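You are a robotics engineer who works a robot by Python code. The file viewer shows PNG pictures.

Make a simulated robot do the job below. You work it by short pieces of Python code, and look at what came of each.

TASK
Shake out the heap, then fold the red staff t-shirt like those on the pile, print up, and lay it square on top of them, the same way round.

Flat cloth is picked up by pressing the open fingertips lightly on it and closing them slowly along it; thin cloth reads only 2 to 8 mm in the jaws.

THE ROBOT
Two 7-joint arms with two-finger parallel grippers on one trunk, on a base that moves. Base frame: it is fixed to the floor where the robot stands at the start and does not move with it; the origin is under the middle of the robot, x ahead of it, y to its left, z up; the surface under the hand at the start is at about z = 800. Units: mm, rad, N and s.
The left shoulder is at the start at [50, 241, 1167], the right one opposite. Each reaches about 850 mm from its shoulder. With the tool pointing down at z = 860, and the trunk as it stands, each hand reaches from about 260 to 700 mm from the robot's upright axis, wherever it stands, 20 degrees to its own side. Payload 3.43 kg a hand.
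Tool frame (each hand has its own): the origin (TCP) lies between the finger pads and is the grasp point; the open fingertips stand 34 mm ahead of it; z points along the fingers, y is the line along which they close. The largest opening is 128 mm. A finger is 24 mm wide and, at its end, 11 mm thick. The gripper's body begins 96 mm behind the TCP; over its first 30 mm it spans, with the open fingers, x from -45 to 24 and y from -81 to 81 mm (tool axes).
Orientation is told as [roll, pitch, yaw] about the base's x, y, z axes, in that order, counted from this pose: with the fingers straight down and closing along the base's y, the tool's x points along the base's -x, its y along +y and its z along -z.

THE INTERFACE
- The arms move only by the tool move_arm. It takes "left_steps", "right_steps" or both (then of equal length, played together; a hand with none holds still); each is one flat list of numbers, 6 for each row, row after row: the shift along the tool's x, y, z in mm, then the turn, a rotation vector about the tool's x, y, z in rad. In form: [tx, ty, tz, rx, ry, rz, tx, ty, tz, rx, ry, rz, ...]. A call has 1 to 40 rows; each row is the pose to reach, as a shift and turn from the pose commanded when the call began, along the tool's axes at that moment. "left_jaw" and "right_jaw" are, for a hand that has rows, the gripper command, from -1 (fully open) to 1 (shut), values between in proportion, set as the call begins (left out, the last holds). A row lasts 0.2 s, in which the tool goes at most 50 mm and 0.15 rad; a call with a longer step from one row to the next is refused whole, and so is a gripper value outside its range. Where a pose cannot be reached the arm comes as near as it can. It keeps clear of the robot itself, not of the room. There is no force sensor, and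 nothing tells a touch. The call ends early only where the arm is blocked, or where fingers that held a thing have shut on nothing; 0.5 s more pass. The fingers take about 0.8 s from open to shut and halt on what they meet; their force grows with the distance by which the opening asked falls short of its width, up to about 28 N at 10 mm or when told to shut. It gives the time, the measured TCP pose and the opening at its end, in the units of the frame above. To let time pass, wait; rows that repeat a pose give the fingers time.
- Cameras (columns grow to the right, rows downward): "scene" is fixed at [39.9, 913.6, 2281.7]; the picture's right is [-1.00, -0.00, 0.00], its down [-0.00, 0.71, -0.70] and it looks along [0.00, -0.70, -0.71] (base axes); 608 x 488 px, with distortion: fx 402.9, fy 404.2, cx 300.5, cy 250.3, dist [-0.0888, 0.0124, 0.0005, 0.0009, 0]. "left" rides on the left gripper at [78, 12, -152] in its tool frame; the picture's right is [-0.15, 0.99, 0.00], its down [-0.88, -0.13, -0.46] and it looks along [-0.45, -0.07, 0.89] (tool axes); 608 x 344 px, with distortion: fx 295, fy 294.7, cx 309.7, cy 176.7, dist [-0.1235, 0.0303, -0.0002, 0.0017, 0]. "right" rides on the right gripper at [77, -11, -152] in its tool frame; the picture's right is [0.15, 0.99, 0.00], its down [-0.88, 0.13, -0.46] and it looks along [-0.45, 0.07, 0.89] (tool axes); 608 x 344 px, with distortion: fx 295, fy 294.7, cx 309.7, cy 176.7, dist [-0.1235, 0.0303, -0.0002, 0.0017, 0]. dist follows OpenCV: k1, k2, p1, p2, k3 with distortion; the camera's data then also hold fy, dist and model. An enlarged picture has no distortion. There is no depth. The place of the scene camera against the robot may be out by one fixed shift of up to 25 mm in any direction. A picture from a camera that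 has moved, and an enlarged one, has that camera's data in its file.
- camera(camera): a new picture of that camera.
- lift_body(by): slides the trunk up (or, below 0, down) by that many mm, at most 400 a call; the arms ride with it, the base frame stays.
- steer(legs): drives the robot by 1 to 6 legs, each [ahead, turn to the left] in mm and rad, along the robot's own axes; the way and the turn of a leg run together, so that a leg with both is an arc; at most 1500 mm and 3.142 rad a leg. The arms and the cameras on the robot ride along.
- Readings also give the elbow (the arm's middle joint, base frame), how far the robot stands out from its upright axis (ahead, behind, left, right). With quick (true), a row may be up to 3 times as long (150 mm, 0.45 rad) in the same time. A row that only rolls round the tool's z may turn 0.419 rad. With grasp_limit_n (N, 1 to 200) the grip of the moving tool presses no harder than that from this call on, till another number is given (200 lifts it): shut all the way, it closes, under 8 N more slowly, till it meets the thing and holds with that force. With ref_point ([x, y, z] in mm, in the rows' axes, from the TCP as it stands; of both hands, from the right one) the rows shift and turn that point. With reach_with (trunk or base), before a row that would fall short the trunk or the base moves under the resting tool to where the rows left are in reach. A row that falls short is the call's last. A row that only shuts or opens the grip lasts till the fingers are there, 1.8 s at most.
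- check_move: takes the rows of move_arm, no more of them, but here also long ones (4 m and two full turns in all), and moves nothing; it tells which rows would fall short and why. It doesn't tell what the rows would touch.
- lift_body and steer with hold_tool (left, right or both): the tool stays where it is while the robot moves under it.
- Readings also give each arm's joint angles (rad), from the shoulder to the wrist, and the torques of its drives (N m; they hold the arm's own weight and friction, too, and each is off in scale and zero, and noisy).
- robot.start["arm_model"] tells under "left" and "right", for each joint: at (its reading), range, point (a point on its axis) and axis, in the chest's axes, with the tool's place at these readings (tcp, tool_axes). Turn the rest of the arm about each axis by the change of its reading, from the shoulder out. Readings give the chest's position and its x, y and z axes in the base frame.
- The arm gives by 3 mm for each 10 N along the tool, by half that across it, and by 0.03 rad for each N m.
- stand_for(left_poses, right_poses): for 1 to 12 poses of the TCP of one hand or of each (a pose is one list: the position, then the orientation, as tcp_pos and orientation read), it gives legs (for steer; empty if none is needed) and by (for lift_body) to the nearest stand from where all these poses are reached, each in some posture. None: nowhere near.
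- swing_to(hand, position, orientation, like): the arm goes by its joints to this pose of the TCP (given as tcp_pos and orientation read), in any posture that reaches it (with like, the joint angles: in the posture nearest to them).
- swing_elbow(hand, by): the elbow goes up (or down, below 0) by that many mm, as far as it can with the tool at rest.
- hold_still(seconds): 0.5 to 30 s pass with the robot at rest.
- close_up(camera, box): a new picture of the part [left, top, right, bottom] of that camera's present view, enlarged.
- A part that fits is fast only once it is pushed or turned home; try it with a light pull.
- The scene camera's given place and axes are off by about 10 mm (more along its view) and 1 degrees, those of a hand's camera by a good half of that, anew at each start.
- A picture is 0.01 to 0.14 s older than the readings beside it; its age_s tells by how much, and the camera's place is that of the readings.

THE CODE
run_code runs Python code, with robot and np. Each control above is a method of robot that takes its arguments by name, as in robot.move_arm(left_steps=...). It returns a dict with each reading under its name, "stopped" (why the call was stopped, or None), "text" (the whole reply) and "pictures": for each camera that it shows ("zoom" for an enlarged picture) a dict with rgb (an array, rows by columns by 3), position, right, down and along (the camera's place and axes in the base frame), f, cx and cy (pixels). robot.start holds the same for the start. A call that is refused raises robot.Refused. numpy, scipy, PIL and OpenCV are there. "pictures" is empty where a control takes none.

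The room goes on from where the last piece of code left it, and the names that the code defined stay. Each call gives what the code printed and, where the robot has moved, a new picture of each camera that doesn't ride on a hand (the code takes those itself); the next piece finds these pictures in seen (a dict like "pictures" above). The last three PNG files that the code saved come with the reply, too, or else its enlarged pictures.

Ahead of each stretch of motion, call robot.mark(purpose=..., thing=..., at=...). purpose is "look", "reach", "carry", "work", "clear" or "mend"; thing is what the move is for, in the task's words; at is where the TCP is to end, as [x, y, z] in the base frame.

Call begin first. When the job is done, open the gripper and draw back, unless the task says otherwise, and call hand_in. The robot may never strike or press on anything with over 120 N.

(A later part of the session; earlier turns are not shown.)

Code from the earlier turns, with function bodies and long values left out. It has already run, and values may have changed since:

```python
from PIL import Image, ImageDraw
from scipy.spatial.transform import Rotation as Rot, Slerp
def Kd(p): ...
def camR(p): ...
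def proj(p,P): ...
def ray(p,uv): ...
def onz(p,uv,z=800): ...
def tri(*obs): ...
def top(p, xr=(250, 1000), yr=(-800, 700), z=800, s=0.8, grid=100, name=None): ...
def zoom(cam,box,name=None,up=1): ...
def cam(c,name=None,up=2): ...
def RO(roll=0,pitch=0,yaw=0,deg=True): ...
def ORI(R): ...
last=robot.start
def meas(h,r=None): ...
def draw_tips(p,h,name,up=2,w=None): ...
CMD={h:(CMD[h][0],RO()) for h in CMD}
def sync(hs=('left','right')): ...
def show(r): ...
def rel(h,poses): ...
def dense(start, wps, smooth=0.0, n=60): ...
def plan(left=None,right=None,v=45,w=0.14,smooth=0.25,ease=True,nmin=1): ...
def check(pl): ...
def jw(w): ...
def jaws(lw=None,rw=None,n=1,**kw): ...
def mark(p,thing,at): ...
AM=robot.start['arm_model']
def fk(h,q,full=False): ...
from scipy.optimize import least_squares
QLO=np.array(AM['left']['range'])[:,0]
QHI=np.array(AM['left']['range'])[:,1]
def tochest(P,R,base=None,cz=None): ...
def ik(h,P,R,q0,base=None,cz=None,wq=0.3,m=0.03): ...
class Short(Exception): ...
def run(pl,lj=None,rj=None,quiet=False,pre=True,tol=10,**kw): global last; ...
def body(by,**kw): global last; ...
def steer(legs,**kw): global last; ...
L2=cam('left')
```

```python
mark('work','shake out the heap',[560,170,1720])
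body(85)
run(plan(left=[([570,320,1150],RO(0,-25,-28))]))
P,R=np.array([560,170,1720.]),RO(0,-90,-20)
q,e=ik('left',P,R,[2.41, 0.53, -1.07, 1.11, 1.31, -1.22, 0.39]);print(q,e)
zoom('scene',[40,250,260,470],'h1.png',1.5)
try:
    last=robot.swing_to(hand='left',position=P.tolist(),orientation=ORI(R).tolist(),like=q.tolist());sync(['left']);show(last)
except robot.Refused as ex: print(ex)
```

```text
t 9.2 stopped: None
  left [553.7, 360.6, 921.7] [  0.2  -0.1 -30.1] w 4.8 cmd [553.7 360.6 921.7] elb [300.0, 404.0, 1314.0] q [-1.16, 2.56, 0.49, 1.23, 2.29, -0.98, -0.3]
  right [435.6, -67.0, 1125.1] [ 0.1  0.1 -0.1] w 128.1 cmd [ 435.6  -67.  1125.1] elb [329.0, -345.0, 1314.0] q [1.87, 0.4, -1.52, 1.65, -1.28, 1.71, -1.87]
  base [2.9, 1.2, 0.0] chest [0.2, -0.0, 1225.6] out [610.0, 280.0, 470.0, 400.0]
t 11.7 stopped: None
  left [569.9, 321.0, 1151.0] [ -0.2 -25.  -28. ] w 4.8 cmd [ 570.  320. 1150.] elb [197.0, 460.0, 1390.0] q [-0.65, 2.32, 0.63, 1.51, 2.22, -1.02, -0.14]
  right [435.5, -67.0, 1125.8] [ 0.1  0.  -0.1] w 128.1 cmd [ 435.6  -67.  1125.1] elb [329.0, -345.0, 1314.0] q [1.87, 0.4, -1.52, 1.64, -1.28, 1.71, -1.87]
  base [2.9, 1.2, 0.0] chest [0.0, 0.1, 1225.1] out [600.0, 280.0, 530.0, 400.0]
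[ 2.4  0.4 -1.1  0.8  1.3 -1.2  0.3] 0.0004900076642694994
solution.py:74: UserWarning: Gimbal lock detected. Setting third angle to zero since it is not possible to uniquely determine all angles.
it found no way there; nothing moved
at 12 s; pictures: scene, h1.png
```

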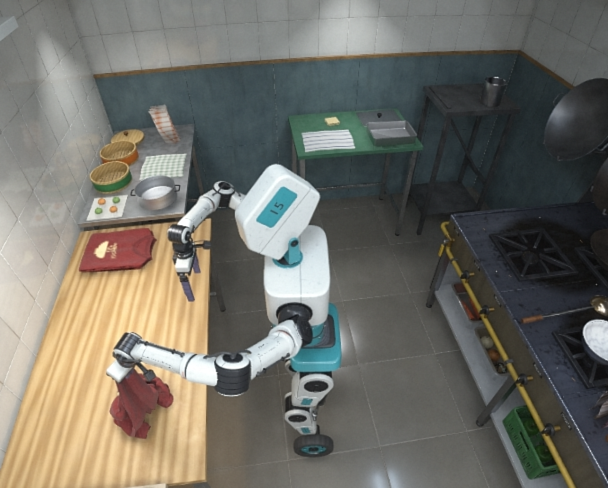

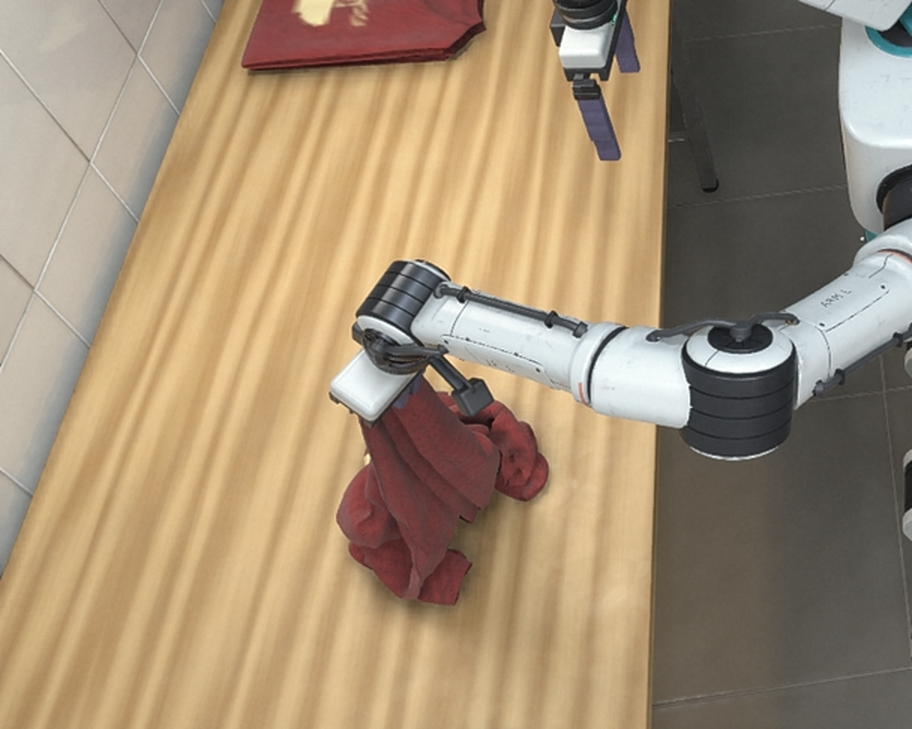

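```python
def swingdev(h,q1):
    q0=np.array(last[h+'_joint angles']);Ps=np.array([fk(h,q0+(q1-q0)*t)[0] for t in np.linspace(0,1,21)])
    d=Ps[-1]-Ps[0];L=np.linalg.norm(d);d/=L;s=np.clip((Ps-Ps[0])@d,0,L)
    return np.linalg.norm(Ps-Ps[0]-s[:,None]*d,axis=1).max(),min(Ps[0,2],Ps[-1,2])-Ps[:,2].min(),Ps
res=[]
for P in ([540,200,1720],[520,330,1700],[500,450,1650],[520,450,1450],[540,330,1500],[450,300,1750]):
  for pit in (-85,-70):
    for yaw in (-40,-20,0):
      for q0 in ([2.41,0.53,-1.07,1.11,1.31,-1.22,0.39],[2.,1.,-.8,1.3,1.3,-1.22,0.39],[1.5,1.2,-.3,1.3,1.3,-1.22,0.39]):
        q,e=ik('left',P,RO(0,pit,yaw),q0)
        if e<1:
            dv,sk,_=swingdev('left',q);res.append((round(dv),round(sk),P,pit,yaw,q.round(2).tolist()))
res.sort(key=lambda r:r[0])
for r in res[:25]:print(r)
```

```text
(123, 0, [520, 450, 1450], -85, -20, [1.21, 1.23, -0.13, 1.6, 1.58, -1.19, -0.1])
(141, 0, [520, 450, 1450], -85, 0, [1.34, 1.31, -0.37, 1.85, 1.15, -1.17, 0.4])
(150, 0, [520, 450, 1450], -85, -20, [1.71, 1.45, -0.86, 1.6, 1.83, -0.94, -0.14])
(162, 0, [520, 450, 1450], -85, -40, [1.55, 1.24, -0.55, 1.22, 2.1, -1.29, -0.56])
(164, 0, [520, 450, 1450], -85, -40, [1.39, 1.03, -0.07, 1.22, 1.76, -1.51, -0.48])
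(171, 0, [520, 450, 1450], -85, 0, [1.79, 1.43, -0.92, 1.85, 1.23, -1.03, 0.46])
(173, 0, [520, 450, 1450], -85, -40, [1.76, 1.31, -0.89, 1.22, 2.25, -1.21, -0.62])
(176, 0, [520, 450, 1450], -85, -20, [2.05, 1.47, -1.25, 1.6, 1.88, -0.9, -0.15])
(183, 0, [520, 450, 1450], -70, -20, [1.64, 1.1, -0.4, 1.4, 1.46, -1.57, -0.1])
(187, 0, [520, 450, 1450], -70, 0, [1.67, 1.11, -0.51, 1.64, 1.16, -1.58, 0.28])
(188, 0, [520, 450, 1450], -70, -20, [1.84, 1.22, -0.77, 1.4, 1.64, -1.41, -0.1])
(195, 0, [520, 450, 1450], -85, 0, [2.11, 1.45, -1.29, 1.85, 1.26, -0.98, 0.48])
(196, 0, [520, 450, 1450], -70, 0, [1.92, 1.23, -0.89, 1.64, 1.3, -1.43, 0.33])
(200, 0, [520, 450, 1450], -70, -20, [2.08, 1.28, -1.1, 1.4, 1.76, -1.32, -0.11])
(209, 0, [520, 450, 1450], -70, 0, [2.17, 1.28, -1.21, 1.64, 1.38, -1.34, 0.35])
(215, 0, [540, 330, 1500], -85, -20, [1.59, 0.99, -0.44, 1.69, 1.29, -1.28, 0.24])
(217, 0, [520, 450, 1450], -70, -40, [1.84, 1.06, -0.62, 1.0, 1.8, -1.65, -0.51])
(219, 0, [520, 450, 1450], -70, -40, [1.95, 1.12, -0.85, 1.0, 1.93, -1.58, -0.53])
(220, 0, [520, 450, 1450], -70, -40, [1.75, 0.96, -0.33, 1.0, 1.6, -1.77, -0.49])
(222, 0, [540, 330, 1500], -85, -20, [1.81, 1.14, -0.8, 1.69, 1.43, -1.1, 0.28])
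(223, 0, [540, 330, 1500], -85, -40, [1.66, 1.03, -0.56, 1.41, 1.81, -1.21, -0.21])
(225, 0, [540, 330, 1500], -85, -40, [1.56, 0.9, -0.29, 1.41, 1.63, -1.36, -0.18])
(227, 0, [540, 330, 1500], -85, -40, [1.81, 1.12, -0.82, 1.41, 1.96, -1.11, -0.24])
(234, 0, [540, 330, 1500], -85, -20, [2.05, 1.2, -1.13, 1.69, 1.53, -0.98, 0.29])
(235, 0, [540, 330, 1500], -85, 0, [1.73, 0.94, -0.65, 1.85, 0.89, -1.46, 0.6])
at 12 s; pictures: none, as the robot has not moved
```

```python
def swing(h,P,R,q0):
    global last
    q,e=ik(h,P,R,q0);print('swing',q.round(2).tolist(),round(e,2),swingdev(h,q)[:2])
    last=robot.swing_to(hand=h,position=[float(x) for x in P],orientation=ORI(R).tolist(),like=q.tolist())
    show(last)
    if last['stopped'] or np.linalg.norm(meas(h)[0]-P)>6: sync([h]);print(last['text']);raise Short('swing')
    CMD[h]=(np.array(P,float),R)
swing('left',np.array([530,420,1450.]),RO(0,-85,-20),[1.4,1.2,-0.3,1.6,1.58,-1.19,-0.1])
run(plan(left=[([545,300,1640],RO(0,-85,-20)),([560,170,1730],RO(0,-85,-20))]))
h1=zoom('scene',[20,150,260,450],'h1.png',2)
R1=cam('right','h2.png')
```

```text
swing [1.29, 1.25, -0.29, 1.66, 1.56, -1.11, -0.01] 0.0 (np.float64(143.5343214303617), np.float64(0.0))
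Traceback (most recent call last):
  File "code17", line 9, in <module>
    swing('left',np.array([530,420,1450.]),RO(0,-85,-20),[1.4,1.2,-0.3,1.6,1.58,-1.19,-0.1])
    ~~~~~^^^^^^^^^^^^^^^^^^^^^^^^^^^^^^^^^^^^^^^^^^^^^^^^^^^^^^^^^^^^^^^^^^^^^^^^^^^^^^^^^^^
  File "code17", line 5, in swing
    last=robot.swing_to(hand=h,position=[float(x) for x in P],orientation=ORI(R).tolist(),like=q.tolist())
Refused: it found no way there; nothing moved
at 12 s; pictures: scene
```

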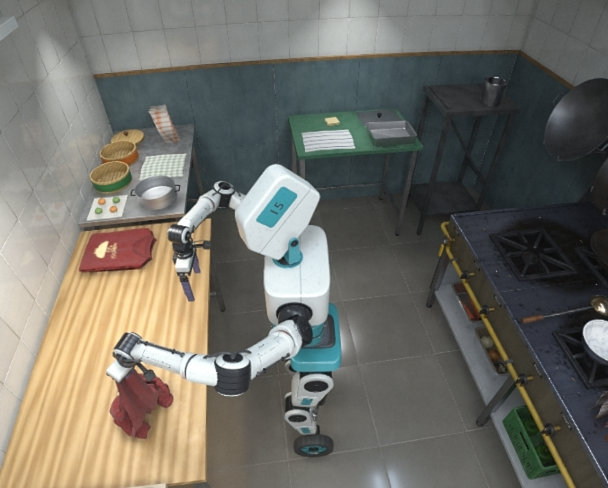

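```python
for wp in ([([530,380,1450],RO(0,-75,-20)),([540,250,1740],RO(0,-90,-20))],
           [([540,300,1450],RO(0,-75,-25)),([540,200,1740],RO(0,-95,-25))],
           [([540,300,1450],RO(0,-75,-25)),([540,300,1740],RO(0,-90,-25))],
           [([540,300,1450],RO(0,-75,-40)),([520,200,1740],RO(0,-90,-50))]):
    check(plan(left=wp))
```

```text
left hand would fall short: row 14, 15 (row 14: joint 2 at its end (1 is at the shoulder); short by 4.0 mm and 0.0 rad; another posture of the arm reaches the last pose; with reach_with the robot looks for a place from which the rows are in reach)
left hand would fall short: row 15 (row 15: joint 2 at its end (1 is at the shoulder); short by 15.0 mm and 0.017 rad; another posture of the arm reaches the last pose; with reach_with the robot looks for a place from which the rows are in reach)
left hand would fall short: row 15 (row 15: joint 2 at its end (1 is at the shoulder); short by 19.0 mm and 0.017 rad; another posture of the arm reaches the last pose; with reach_with the robot looks for a place from which the rows are in reach)
left hand would fall short: row 14, 15 (row 14: joint 2 at its end (1 is at the shoulder); short by 33.0 mm and 0.035 rad; no clear posture reaches the last pose from here; it does with the base 200.0 mm ahead and 0.0 to the left; it does with the tool turned by [-0.14, -0.122, 0.192] rad about the base axes; with reach_with the robot looks for a place from which the rows are in reach)
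at 12 s; pictures: scene
```

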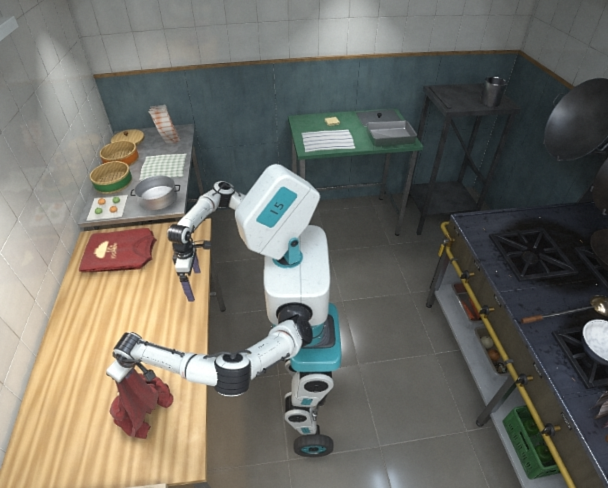

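```python
mark('work','shake out the heap',[515,240,1725])
run(plan(left=[([530,330,1450],RO(0,-75,-20)),([515,240,1725],RO(0,-96,-15))]))
h1=zoom('scene',[20,150,260,450],'h1.png',2)
R1=cam('right','h2.png')
```

```text
t 15.9 stopped: None
  left [514.5, 243.6, 1726.0] [-178.4  -84.   163.4] w 4.8 cmd [ 515.  240. 1725.] elb [107.0, 404.0, 1483.0] q [-0.18, 2.53, 1.01, 1.13, 2.0, -0.71, 0.34]
  right [435.5, -66.9, 1125.7] [ 0.1  0.  -0.1] w 128.1 cmd [ 435.6  -67.  1125.1] elb [329.0, -344.0, 1313.0] q [1.87, 0.4, -1.52, 1.64, -1.28, 1.71, -1.87]
  base [2.9, 1.2, 0.0] chest [0.1, 0.1, 1224.5] out [550.0, 280.0, 480.0, 400.0]
at 18 s; pictures: scene, h1.png, h2.png
```

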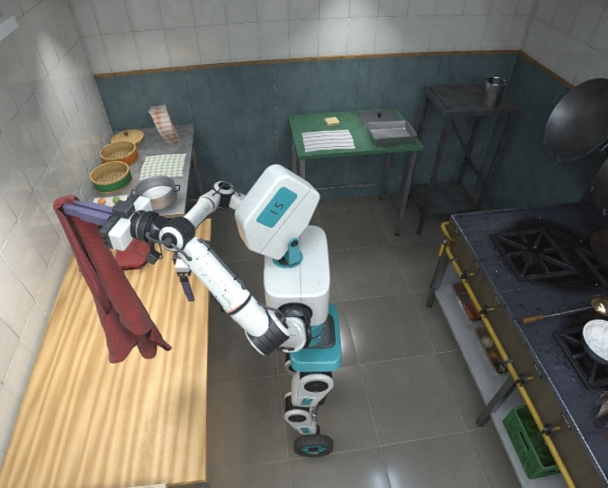

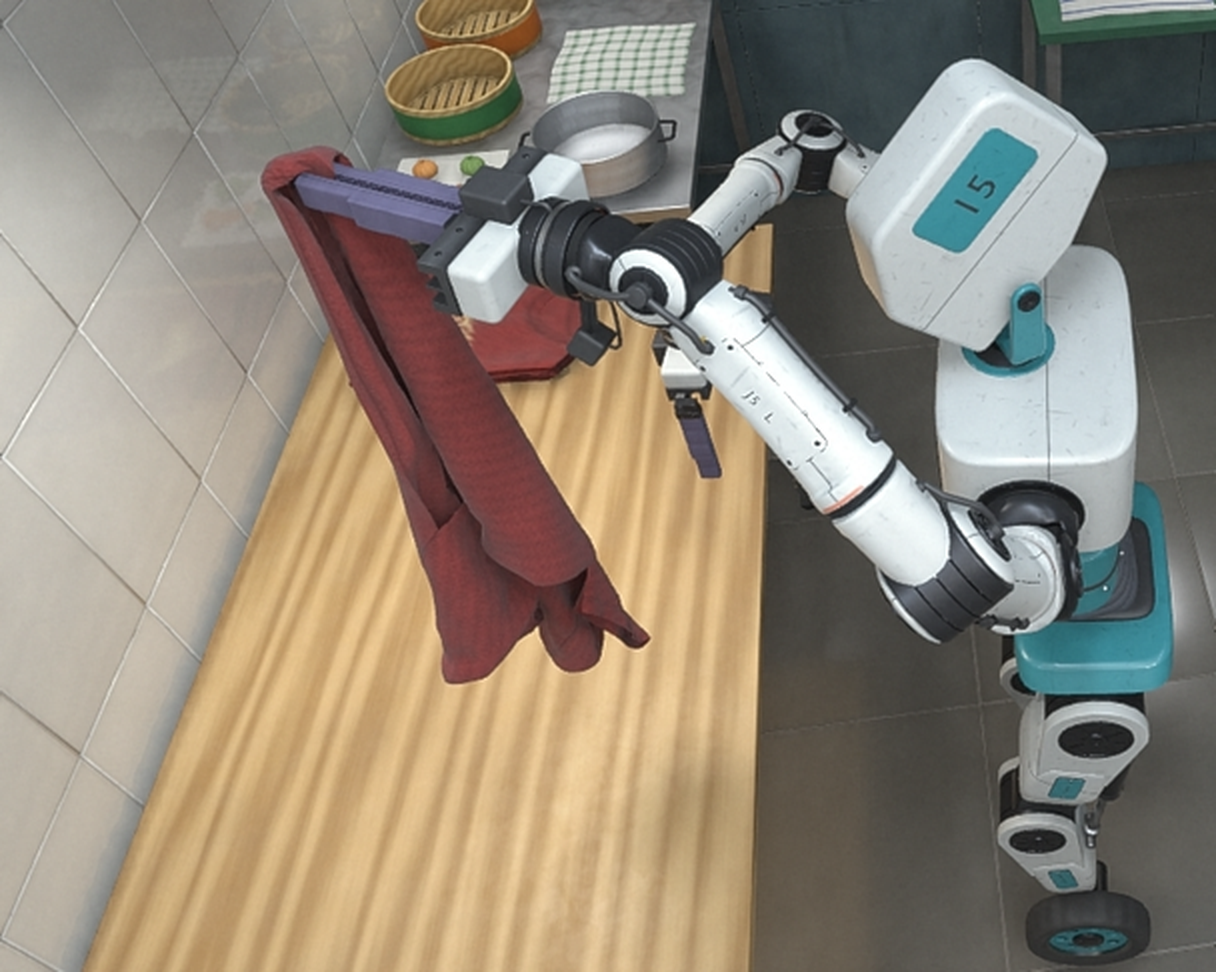

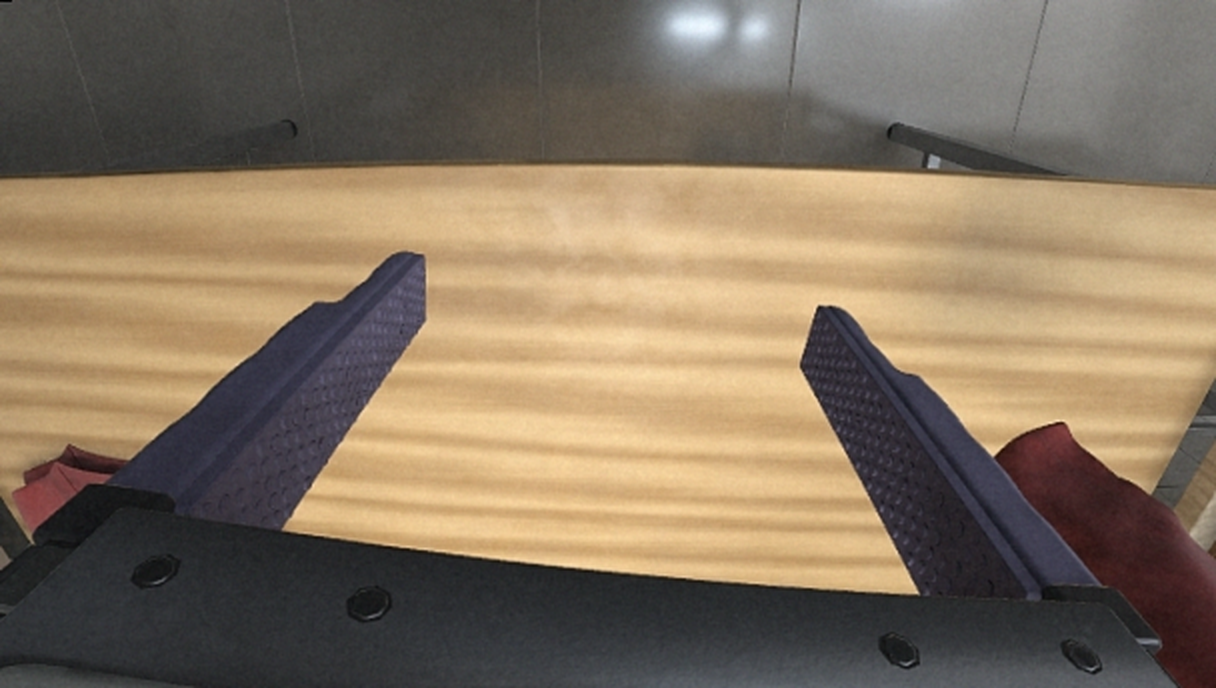

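```python
s2=zoom('scene',[85,290,185,370],'h1.png',2)
s3=zoom('scene',[45,190,165,320],'h2.png',2)
L3=cam('left','h3.png')
```

```text
at 23 s; pictures: h1.png, h2.png, h3.png
```

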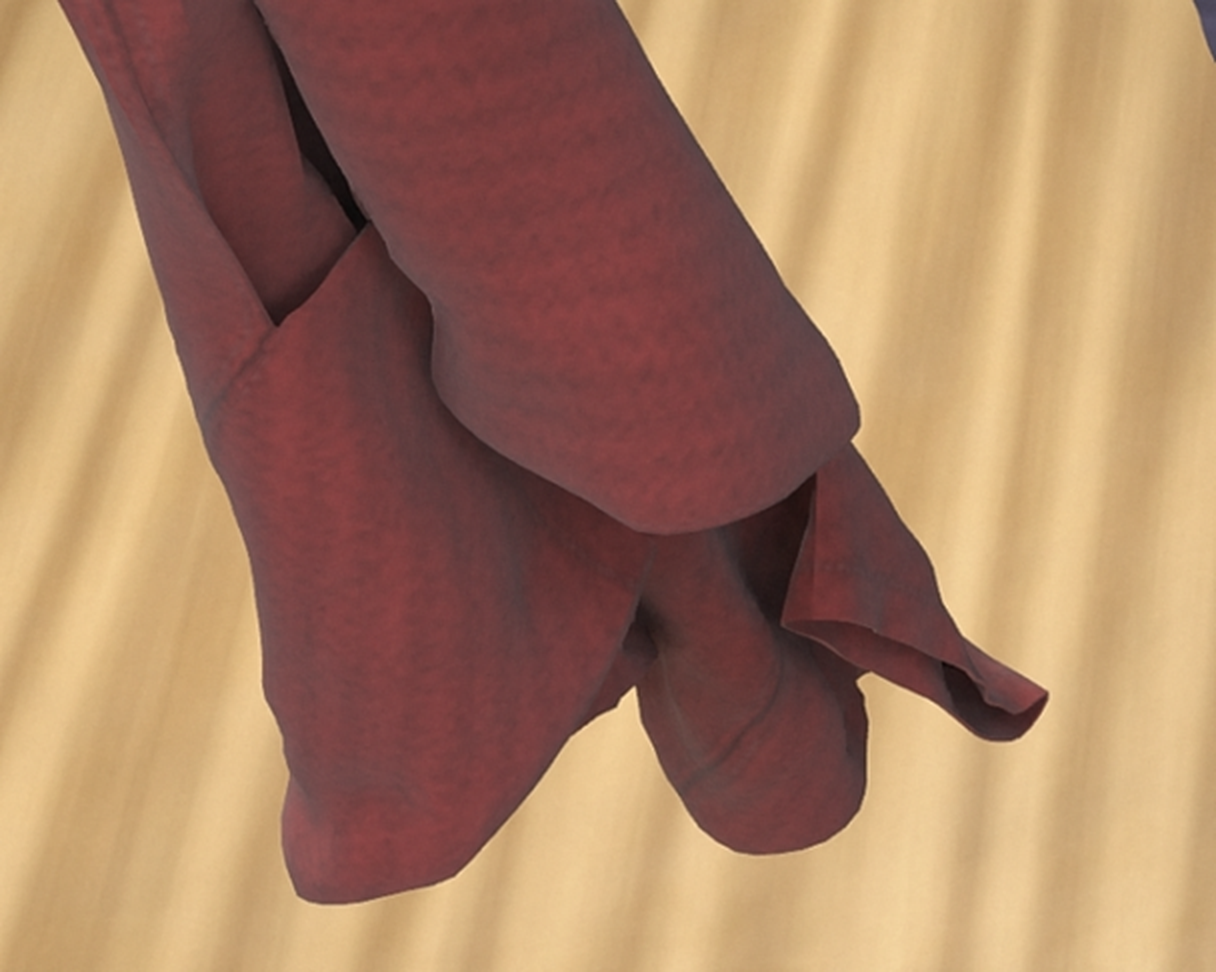

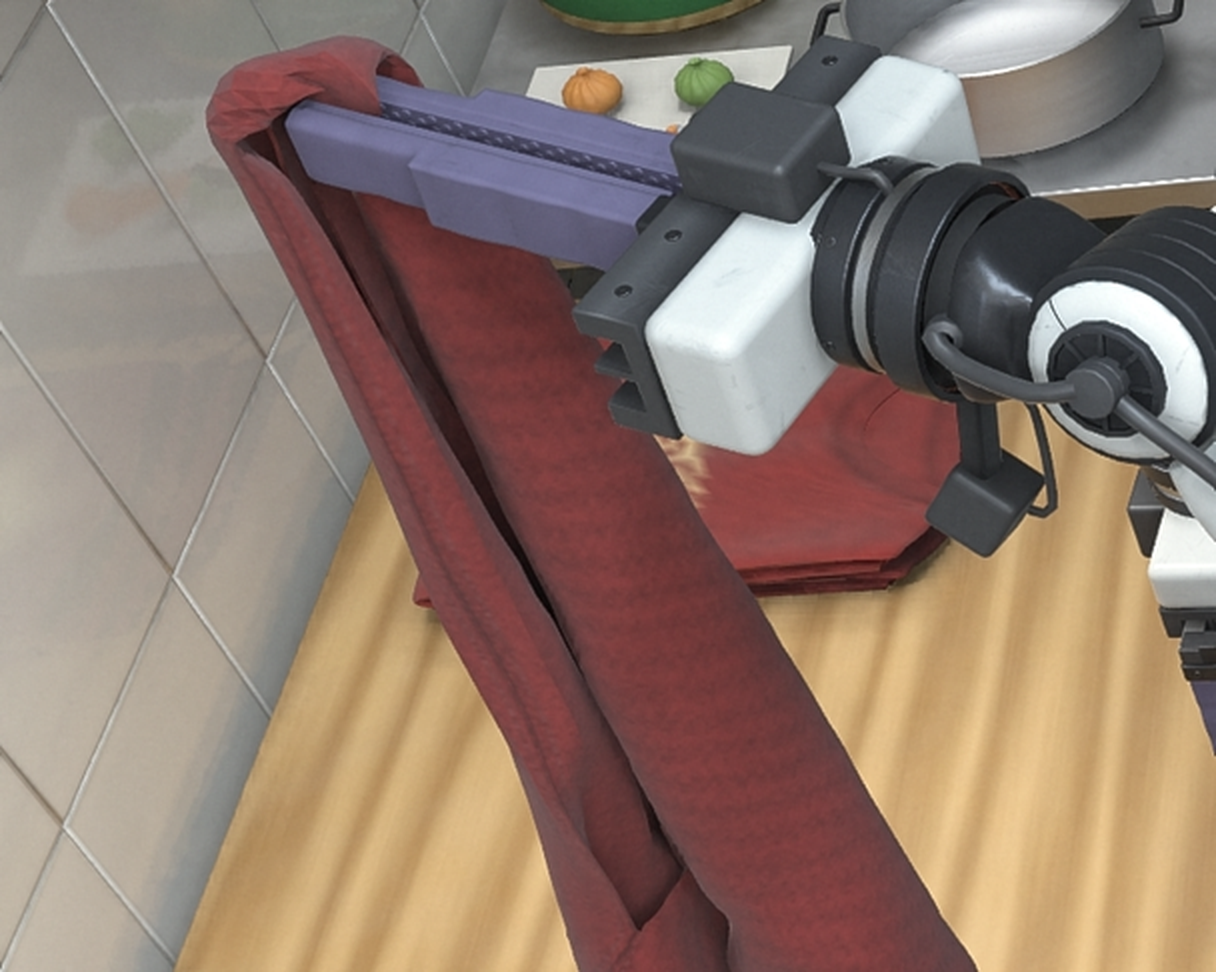

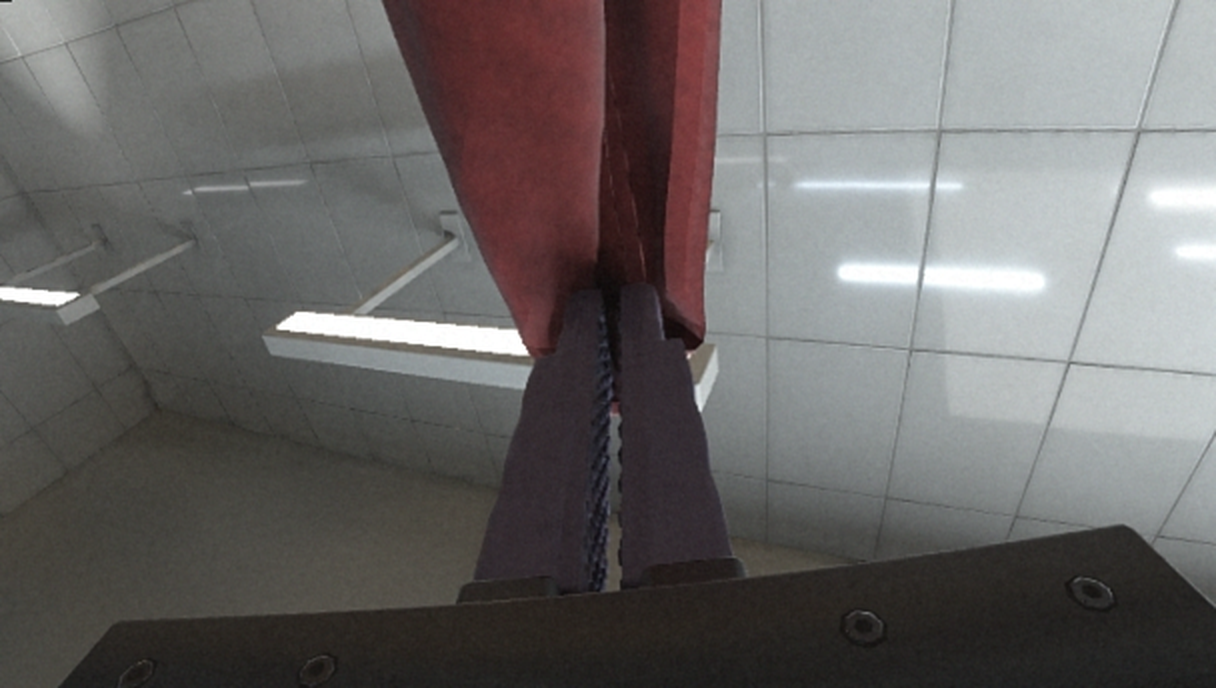

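```python
P,R=CMD['left']
lo=(P+np.array([10,0,-135]),RO(0,-78,-15));hi=(P+np.array([0,0,-5]),R)
pl={'left':[lo,lo,hi,hi,lo,lo,hi,hi,lo,lo,hi,hi]}
mark('work','shake out the heap',hi[0])
run(pl,quick=True)
```

```text
t 26.2 stopped: None
  left [514.5, 243.8, 1721.2] [-177.8  -83.8  163. ] w 4.8 cmd [ 515.  240. 1720.] elb [106.0, 408.0, 1480.0] q [-0.18, 2.52, 1.02, 1.16, 1.96, -0.7, 0.38]
  right [435.4, -66.7, 1125.8] [ 0.1  0.  -0.1] w 128.1 cmd [ 435.6  -67.  1125.1] elb [329.0, -344.0, 1313.0] q [1.87, 0.4, -1.52, 1.64, -1.28, 1.71, -1.87]
  base [2.9, 1.2, 0.0] chest [0.1, 0.3, 1224.5] out [550.0, 280.0, 480.0, 400.0]
at 26 s; pictures: scene
```

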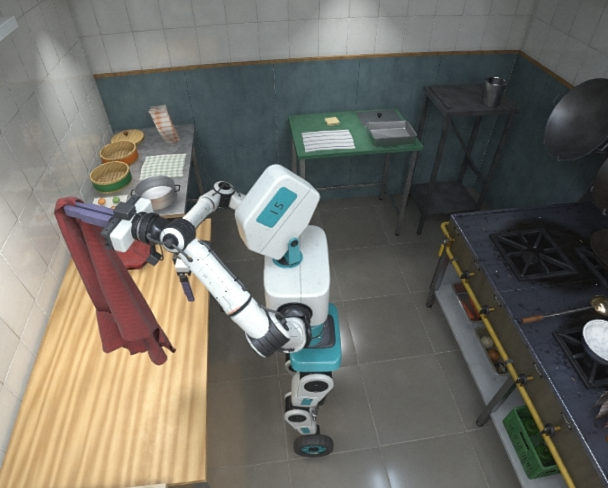

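```python
s2=zoom('scene',[85,280,195,380],'h1.png',2)
s3=zoom('scene',[40,180,220,380],'h2.png',2)
```

```text
at 29 s; pictures: h1.png, h2.png
```

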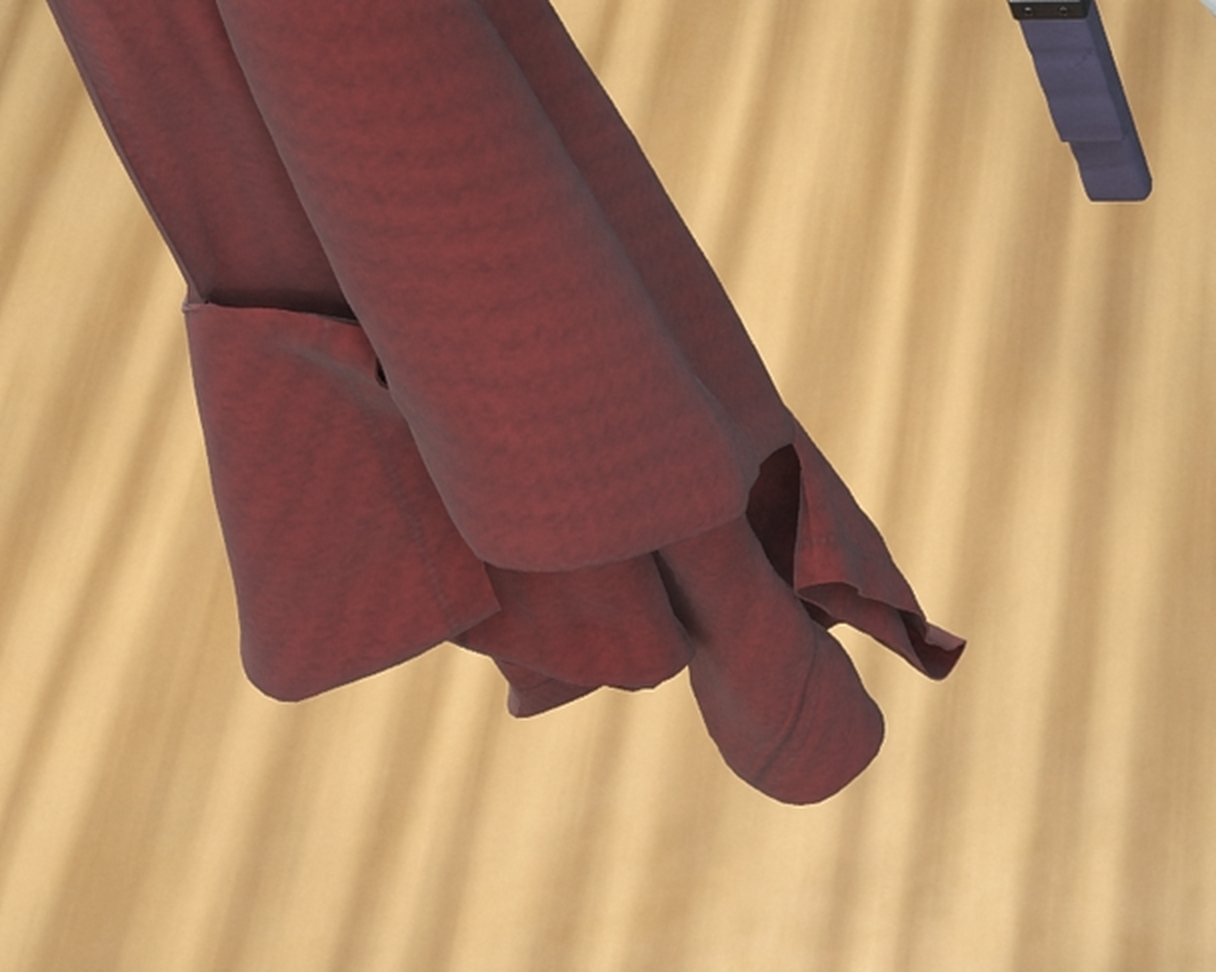

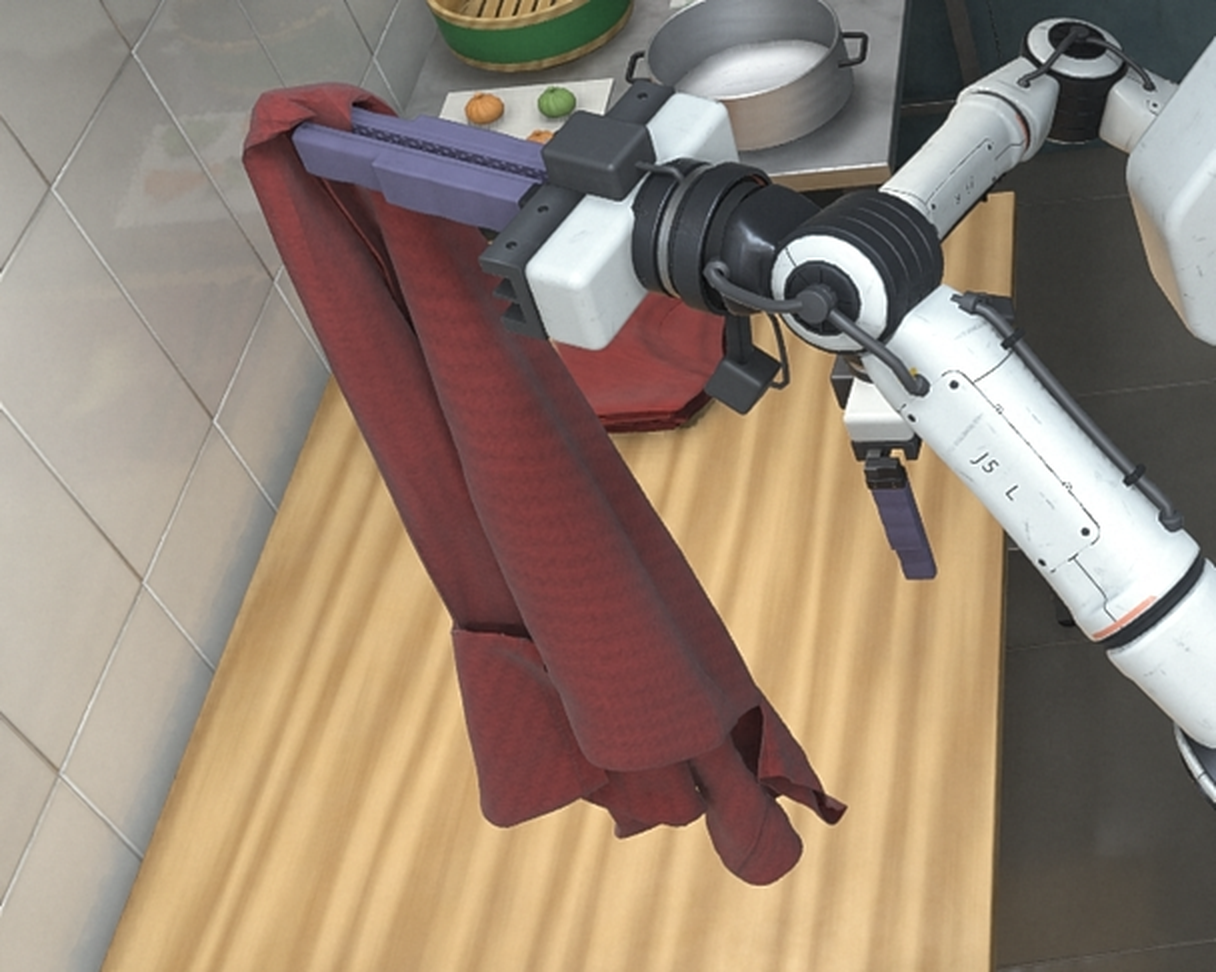

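```python
mark('reach','red staff t-shirt',[470,-70,1200])
pl=plan(right=[([470,-70,1200],RO(0,-60,68))])
run(pl,rj=jw(90))
R2=cam('right','h1.png');S2z=zoom('scene',[40,180,240,380],'h2.png',2);CAL3=dict(R=R2,S=S2z,last=last)
```

```text
Traceback (most recent call last):
  File "code23", line 4, in <module>
    run(pl,rj=jw(90))
    ~~~^^^^^^^^^^^^^^
  File "code13", line 10, in run
    if 'every row is in reach' not in c['text']: raise Short('precheck: '+c['text'])
                                                 ^^^^^^^^^^^^^^^^^^^^^^^^^^^^^^^^^^^
Short: precheck: right hand would fall short: row 12, 13 (row 12: joint 7 at its end (1 is at the shoulder); short by 7.0 mm and 0.122 rad; another posture of the arm reaches the last pose; with reach_with the robot looks for a place from which the rows are in reach)
at 30 s; pictures: scene
```

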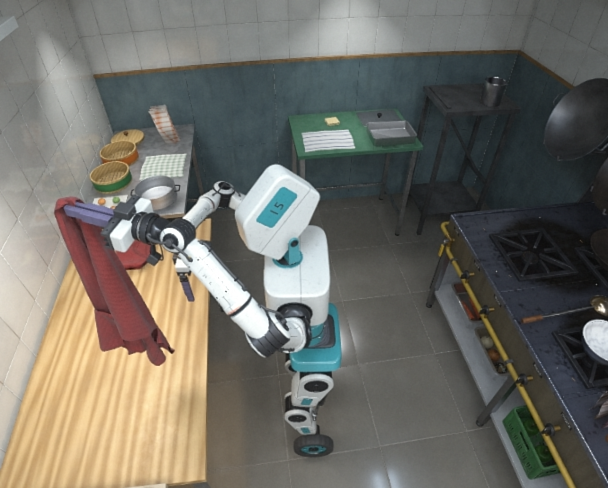

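```python
P,R=np.array([470,-70,1200.]),RO(0,-60,68)
for q0 in ([1.2,.6,-1.,1.8,1.5,-1.2,0],[0.8,.6,-.8,1.8,1.5,-1.2,0],[1.0,.7,-1.,1.8,1.,-1.2,-1]):
    q,e=ik('right',P,R,q0);print(q.round(2).tolist(),e,swingdev('right',q)[:2])
swing('right',P,R,[1.2,.6,-1.,1.8,1.5,-1.2,0])
R2=cam('right','h1.png');S2z=zoom('scene',[40,180,240,380],'h2.png',2);CAL3=dict(R=R2,S=S2z,last=last)
```

```text
[1.16, 0.86, -0.73, 2.03, 1.68, -1.11, -0.13] 0.00033021244490914845 (np.float64(271.65214106320195), np.float64(0.0))
[1.04, 0.74, -0.55, 2.03, 1.59, -1.26, -0.12] 0.0001369192472490651 (np.float64(287.8208293168639), np.float64(0.0))
[1.08, 0.79, -0.61, 2.03, 1.63, -1.2, -0.12] 0.0005677439094936527 (np.float64(281.3669133150572), np.float64(0.0))
swing [1.16, 0.86, -0.73, 2.03, 1.68, -1.11, -0.13] 0.0 (np.float64(271.65214106320195), np.float64(0.0))
t 35.1 stopped: None
  left [514.6, 243.4, 1720.8] [-177.6  -83.9  162.8] w 4.8 cmd [ 515.  240. 1720.] elb [105.0, 410.0, 1482.0] q [-0.17, 2.51, 1.01, 1.18, 1.96, -0.7, 0.38]
  right [470.0, -69.6, 1200.0] [ -0.2 -60.2  68.1] w 128.1 cmd [ 435.6  -67.  1125.1] elb [236.0, -488.0, 1201.0] q [1.38, 0.98, -1.02, 2.03, 1.8, -0.92, -0.17]
  base [2.9, 1.2, 0.0] chest [0.1, 0.1, 1227.4] out [550.0, 280.0, 480.0, 560.0]
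at 35 s; pictures: scene, h1.png, h2.png
```

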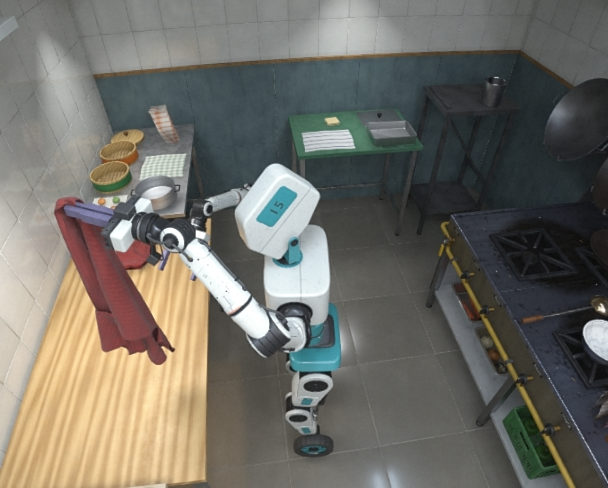

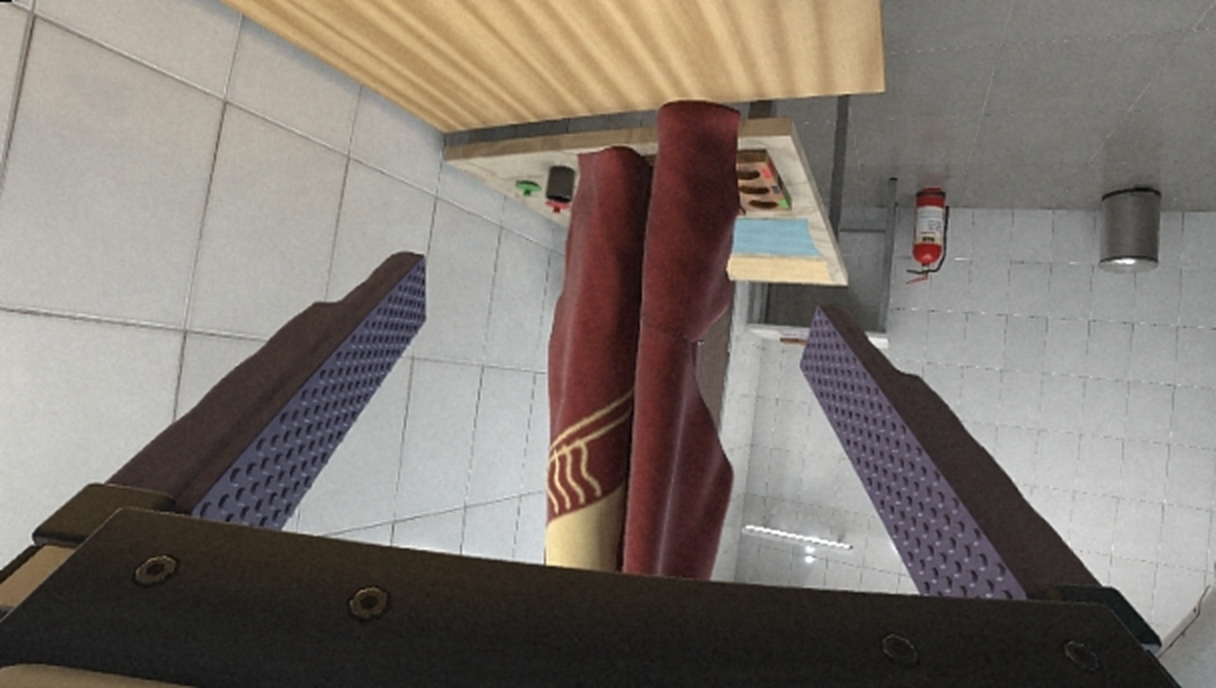

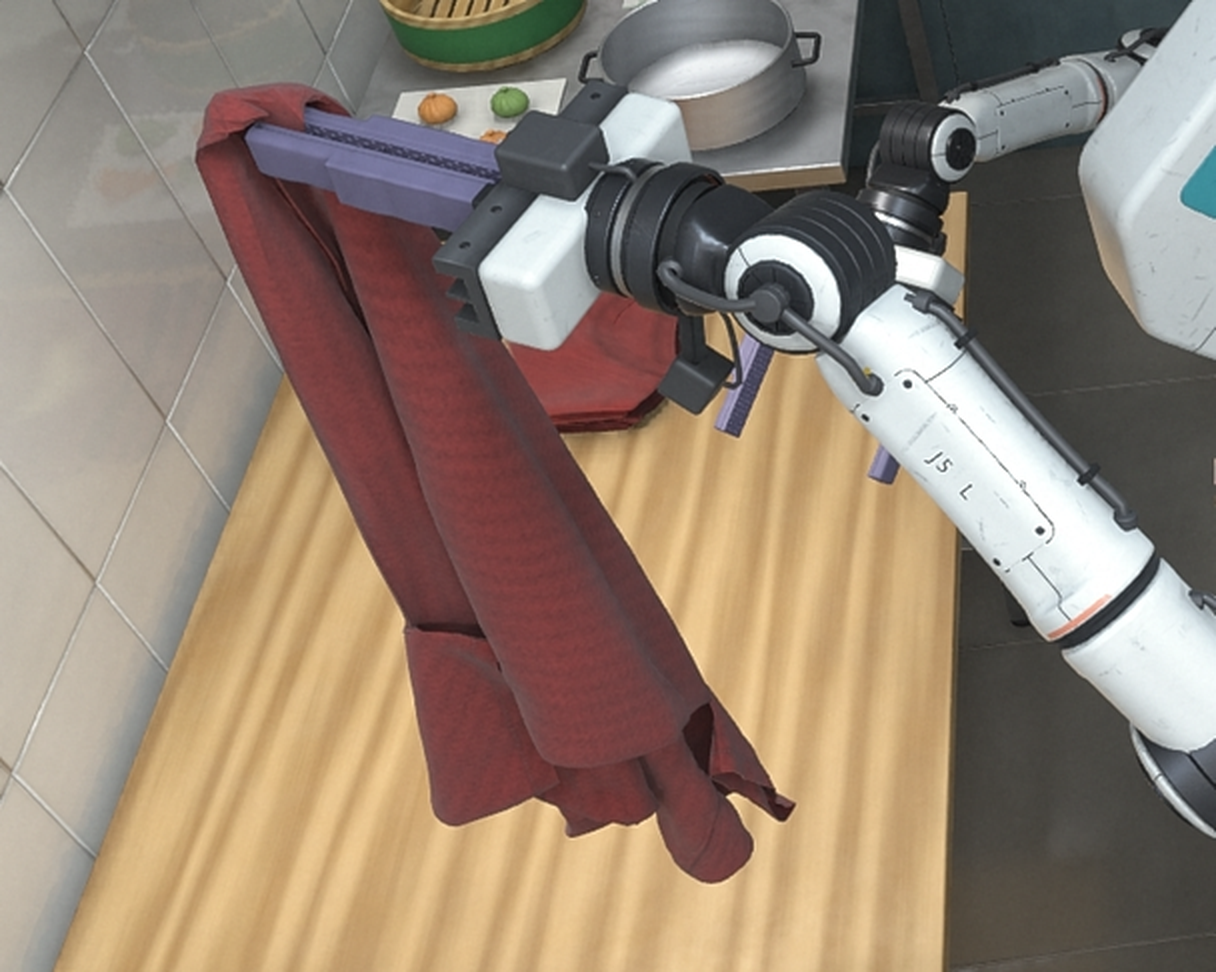

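```python
def save(p,name,up=2,rot=False):
    im=Image.fromarray(p['rgb']);im=im.resize((int(im.width*up),int(im.height*up)),Image.LANCZOS)
    if rot: im=im.rotate(180)
    im.save(name)
def unrot(p,uv,up=2): 
    H,W=p['rgb'].shape[:2];return np.array([W-uv[0]/up-.5,H-uv[1]/up-.5])
r1=zoom('right',[250,40,390,175]);save(r1,'h1.png',2.5,True)
r2=zoom('right',[250,150,390,295]);save(r2,'h2.png',2.5,True)
s2=zoom('scene',[85,290,165,370],'h3.png',2)
```

```text
at 35 s; pictures: h1.png, h2.png, h3.png
```

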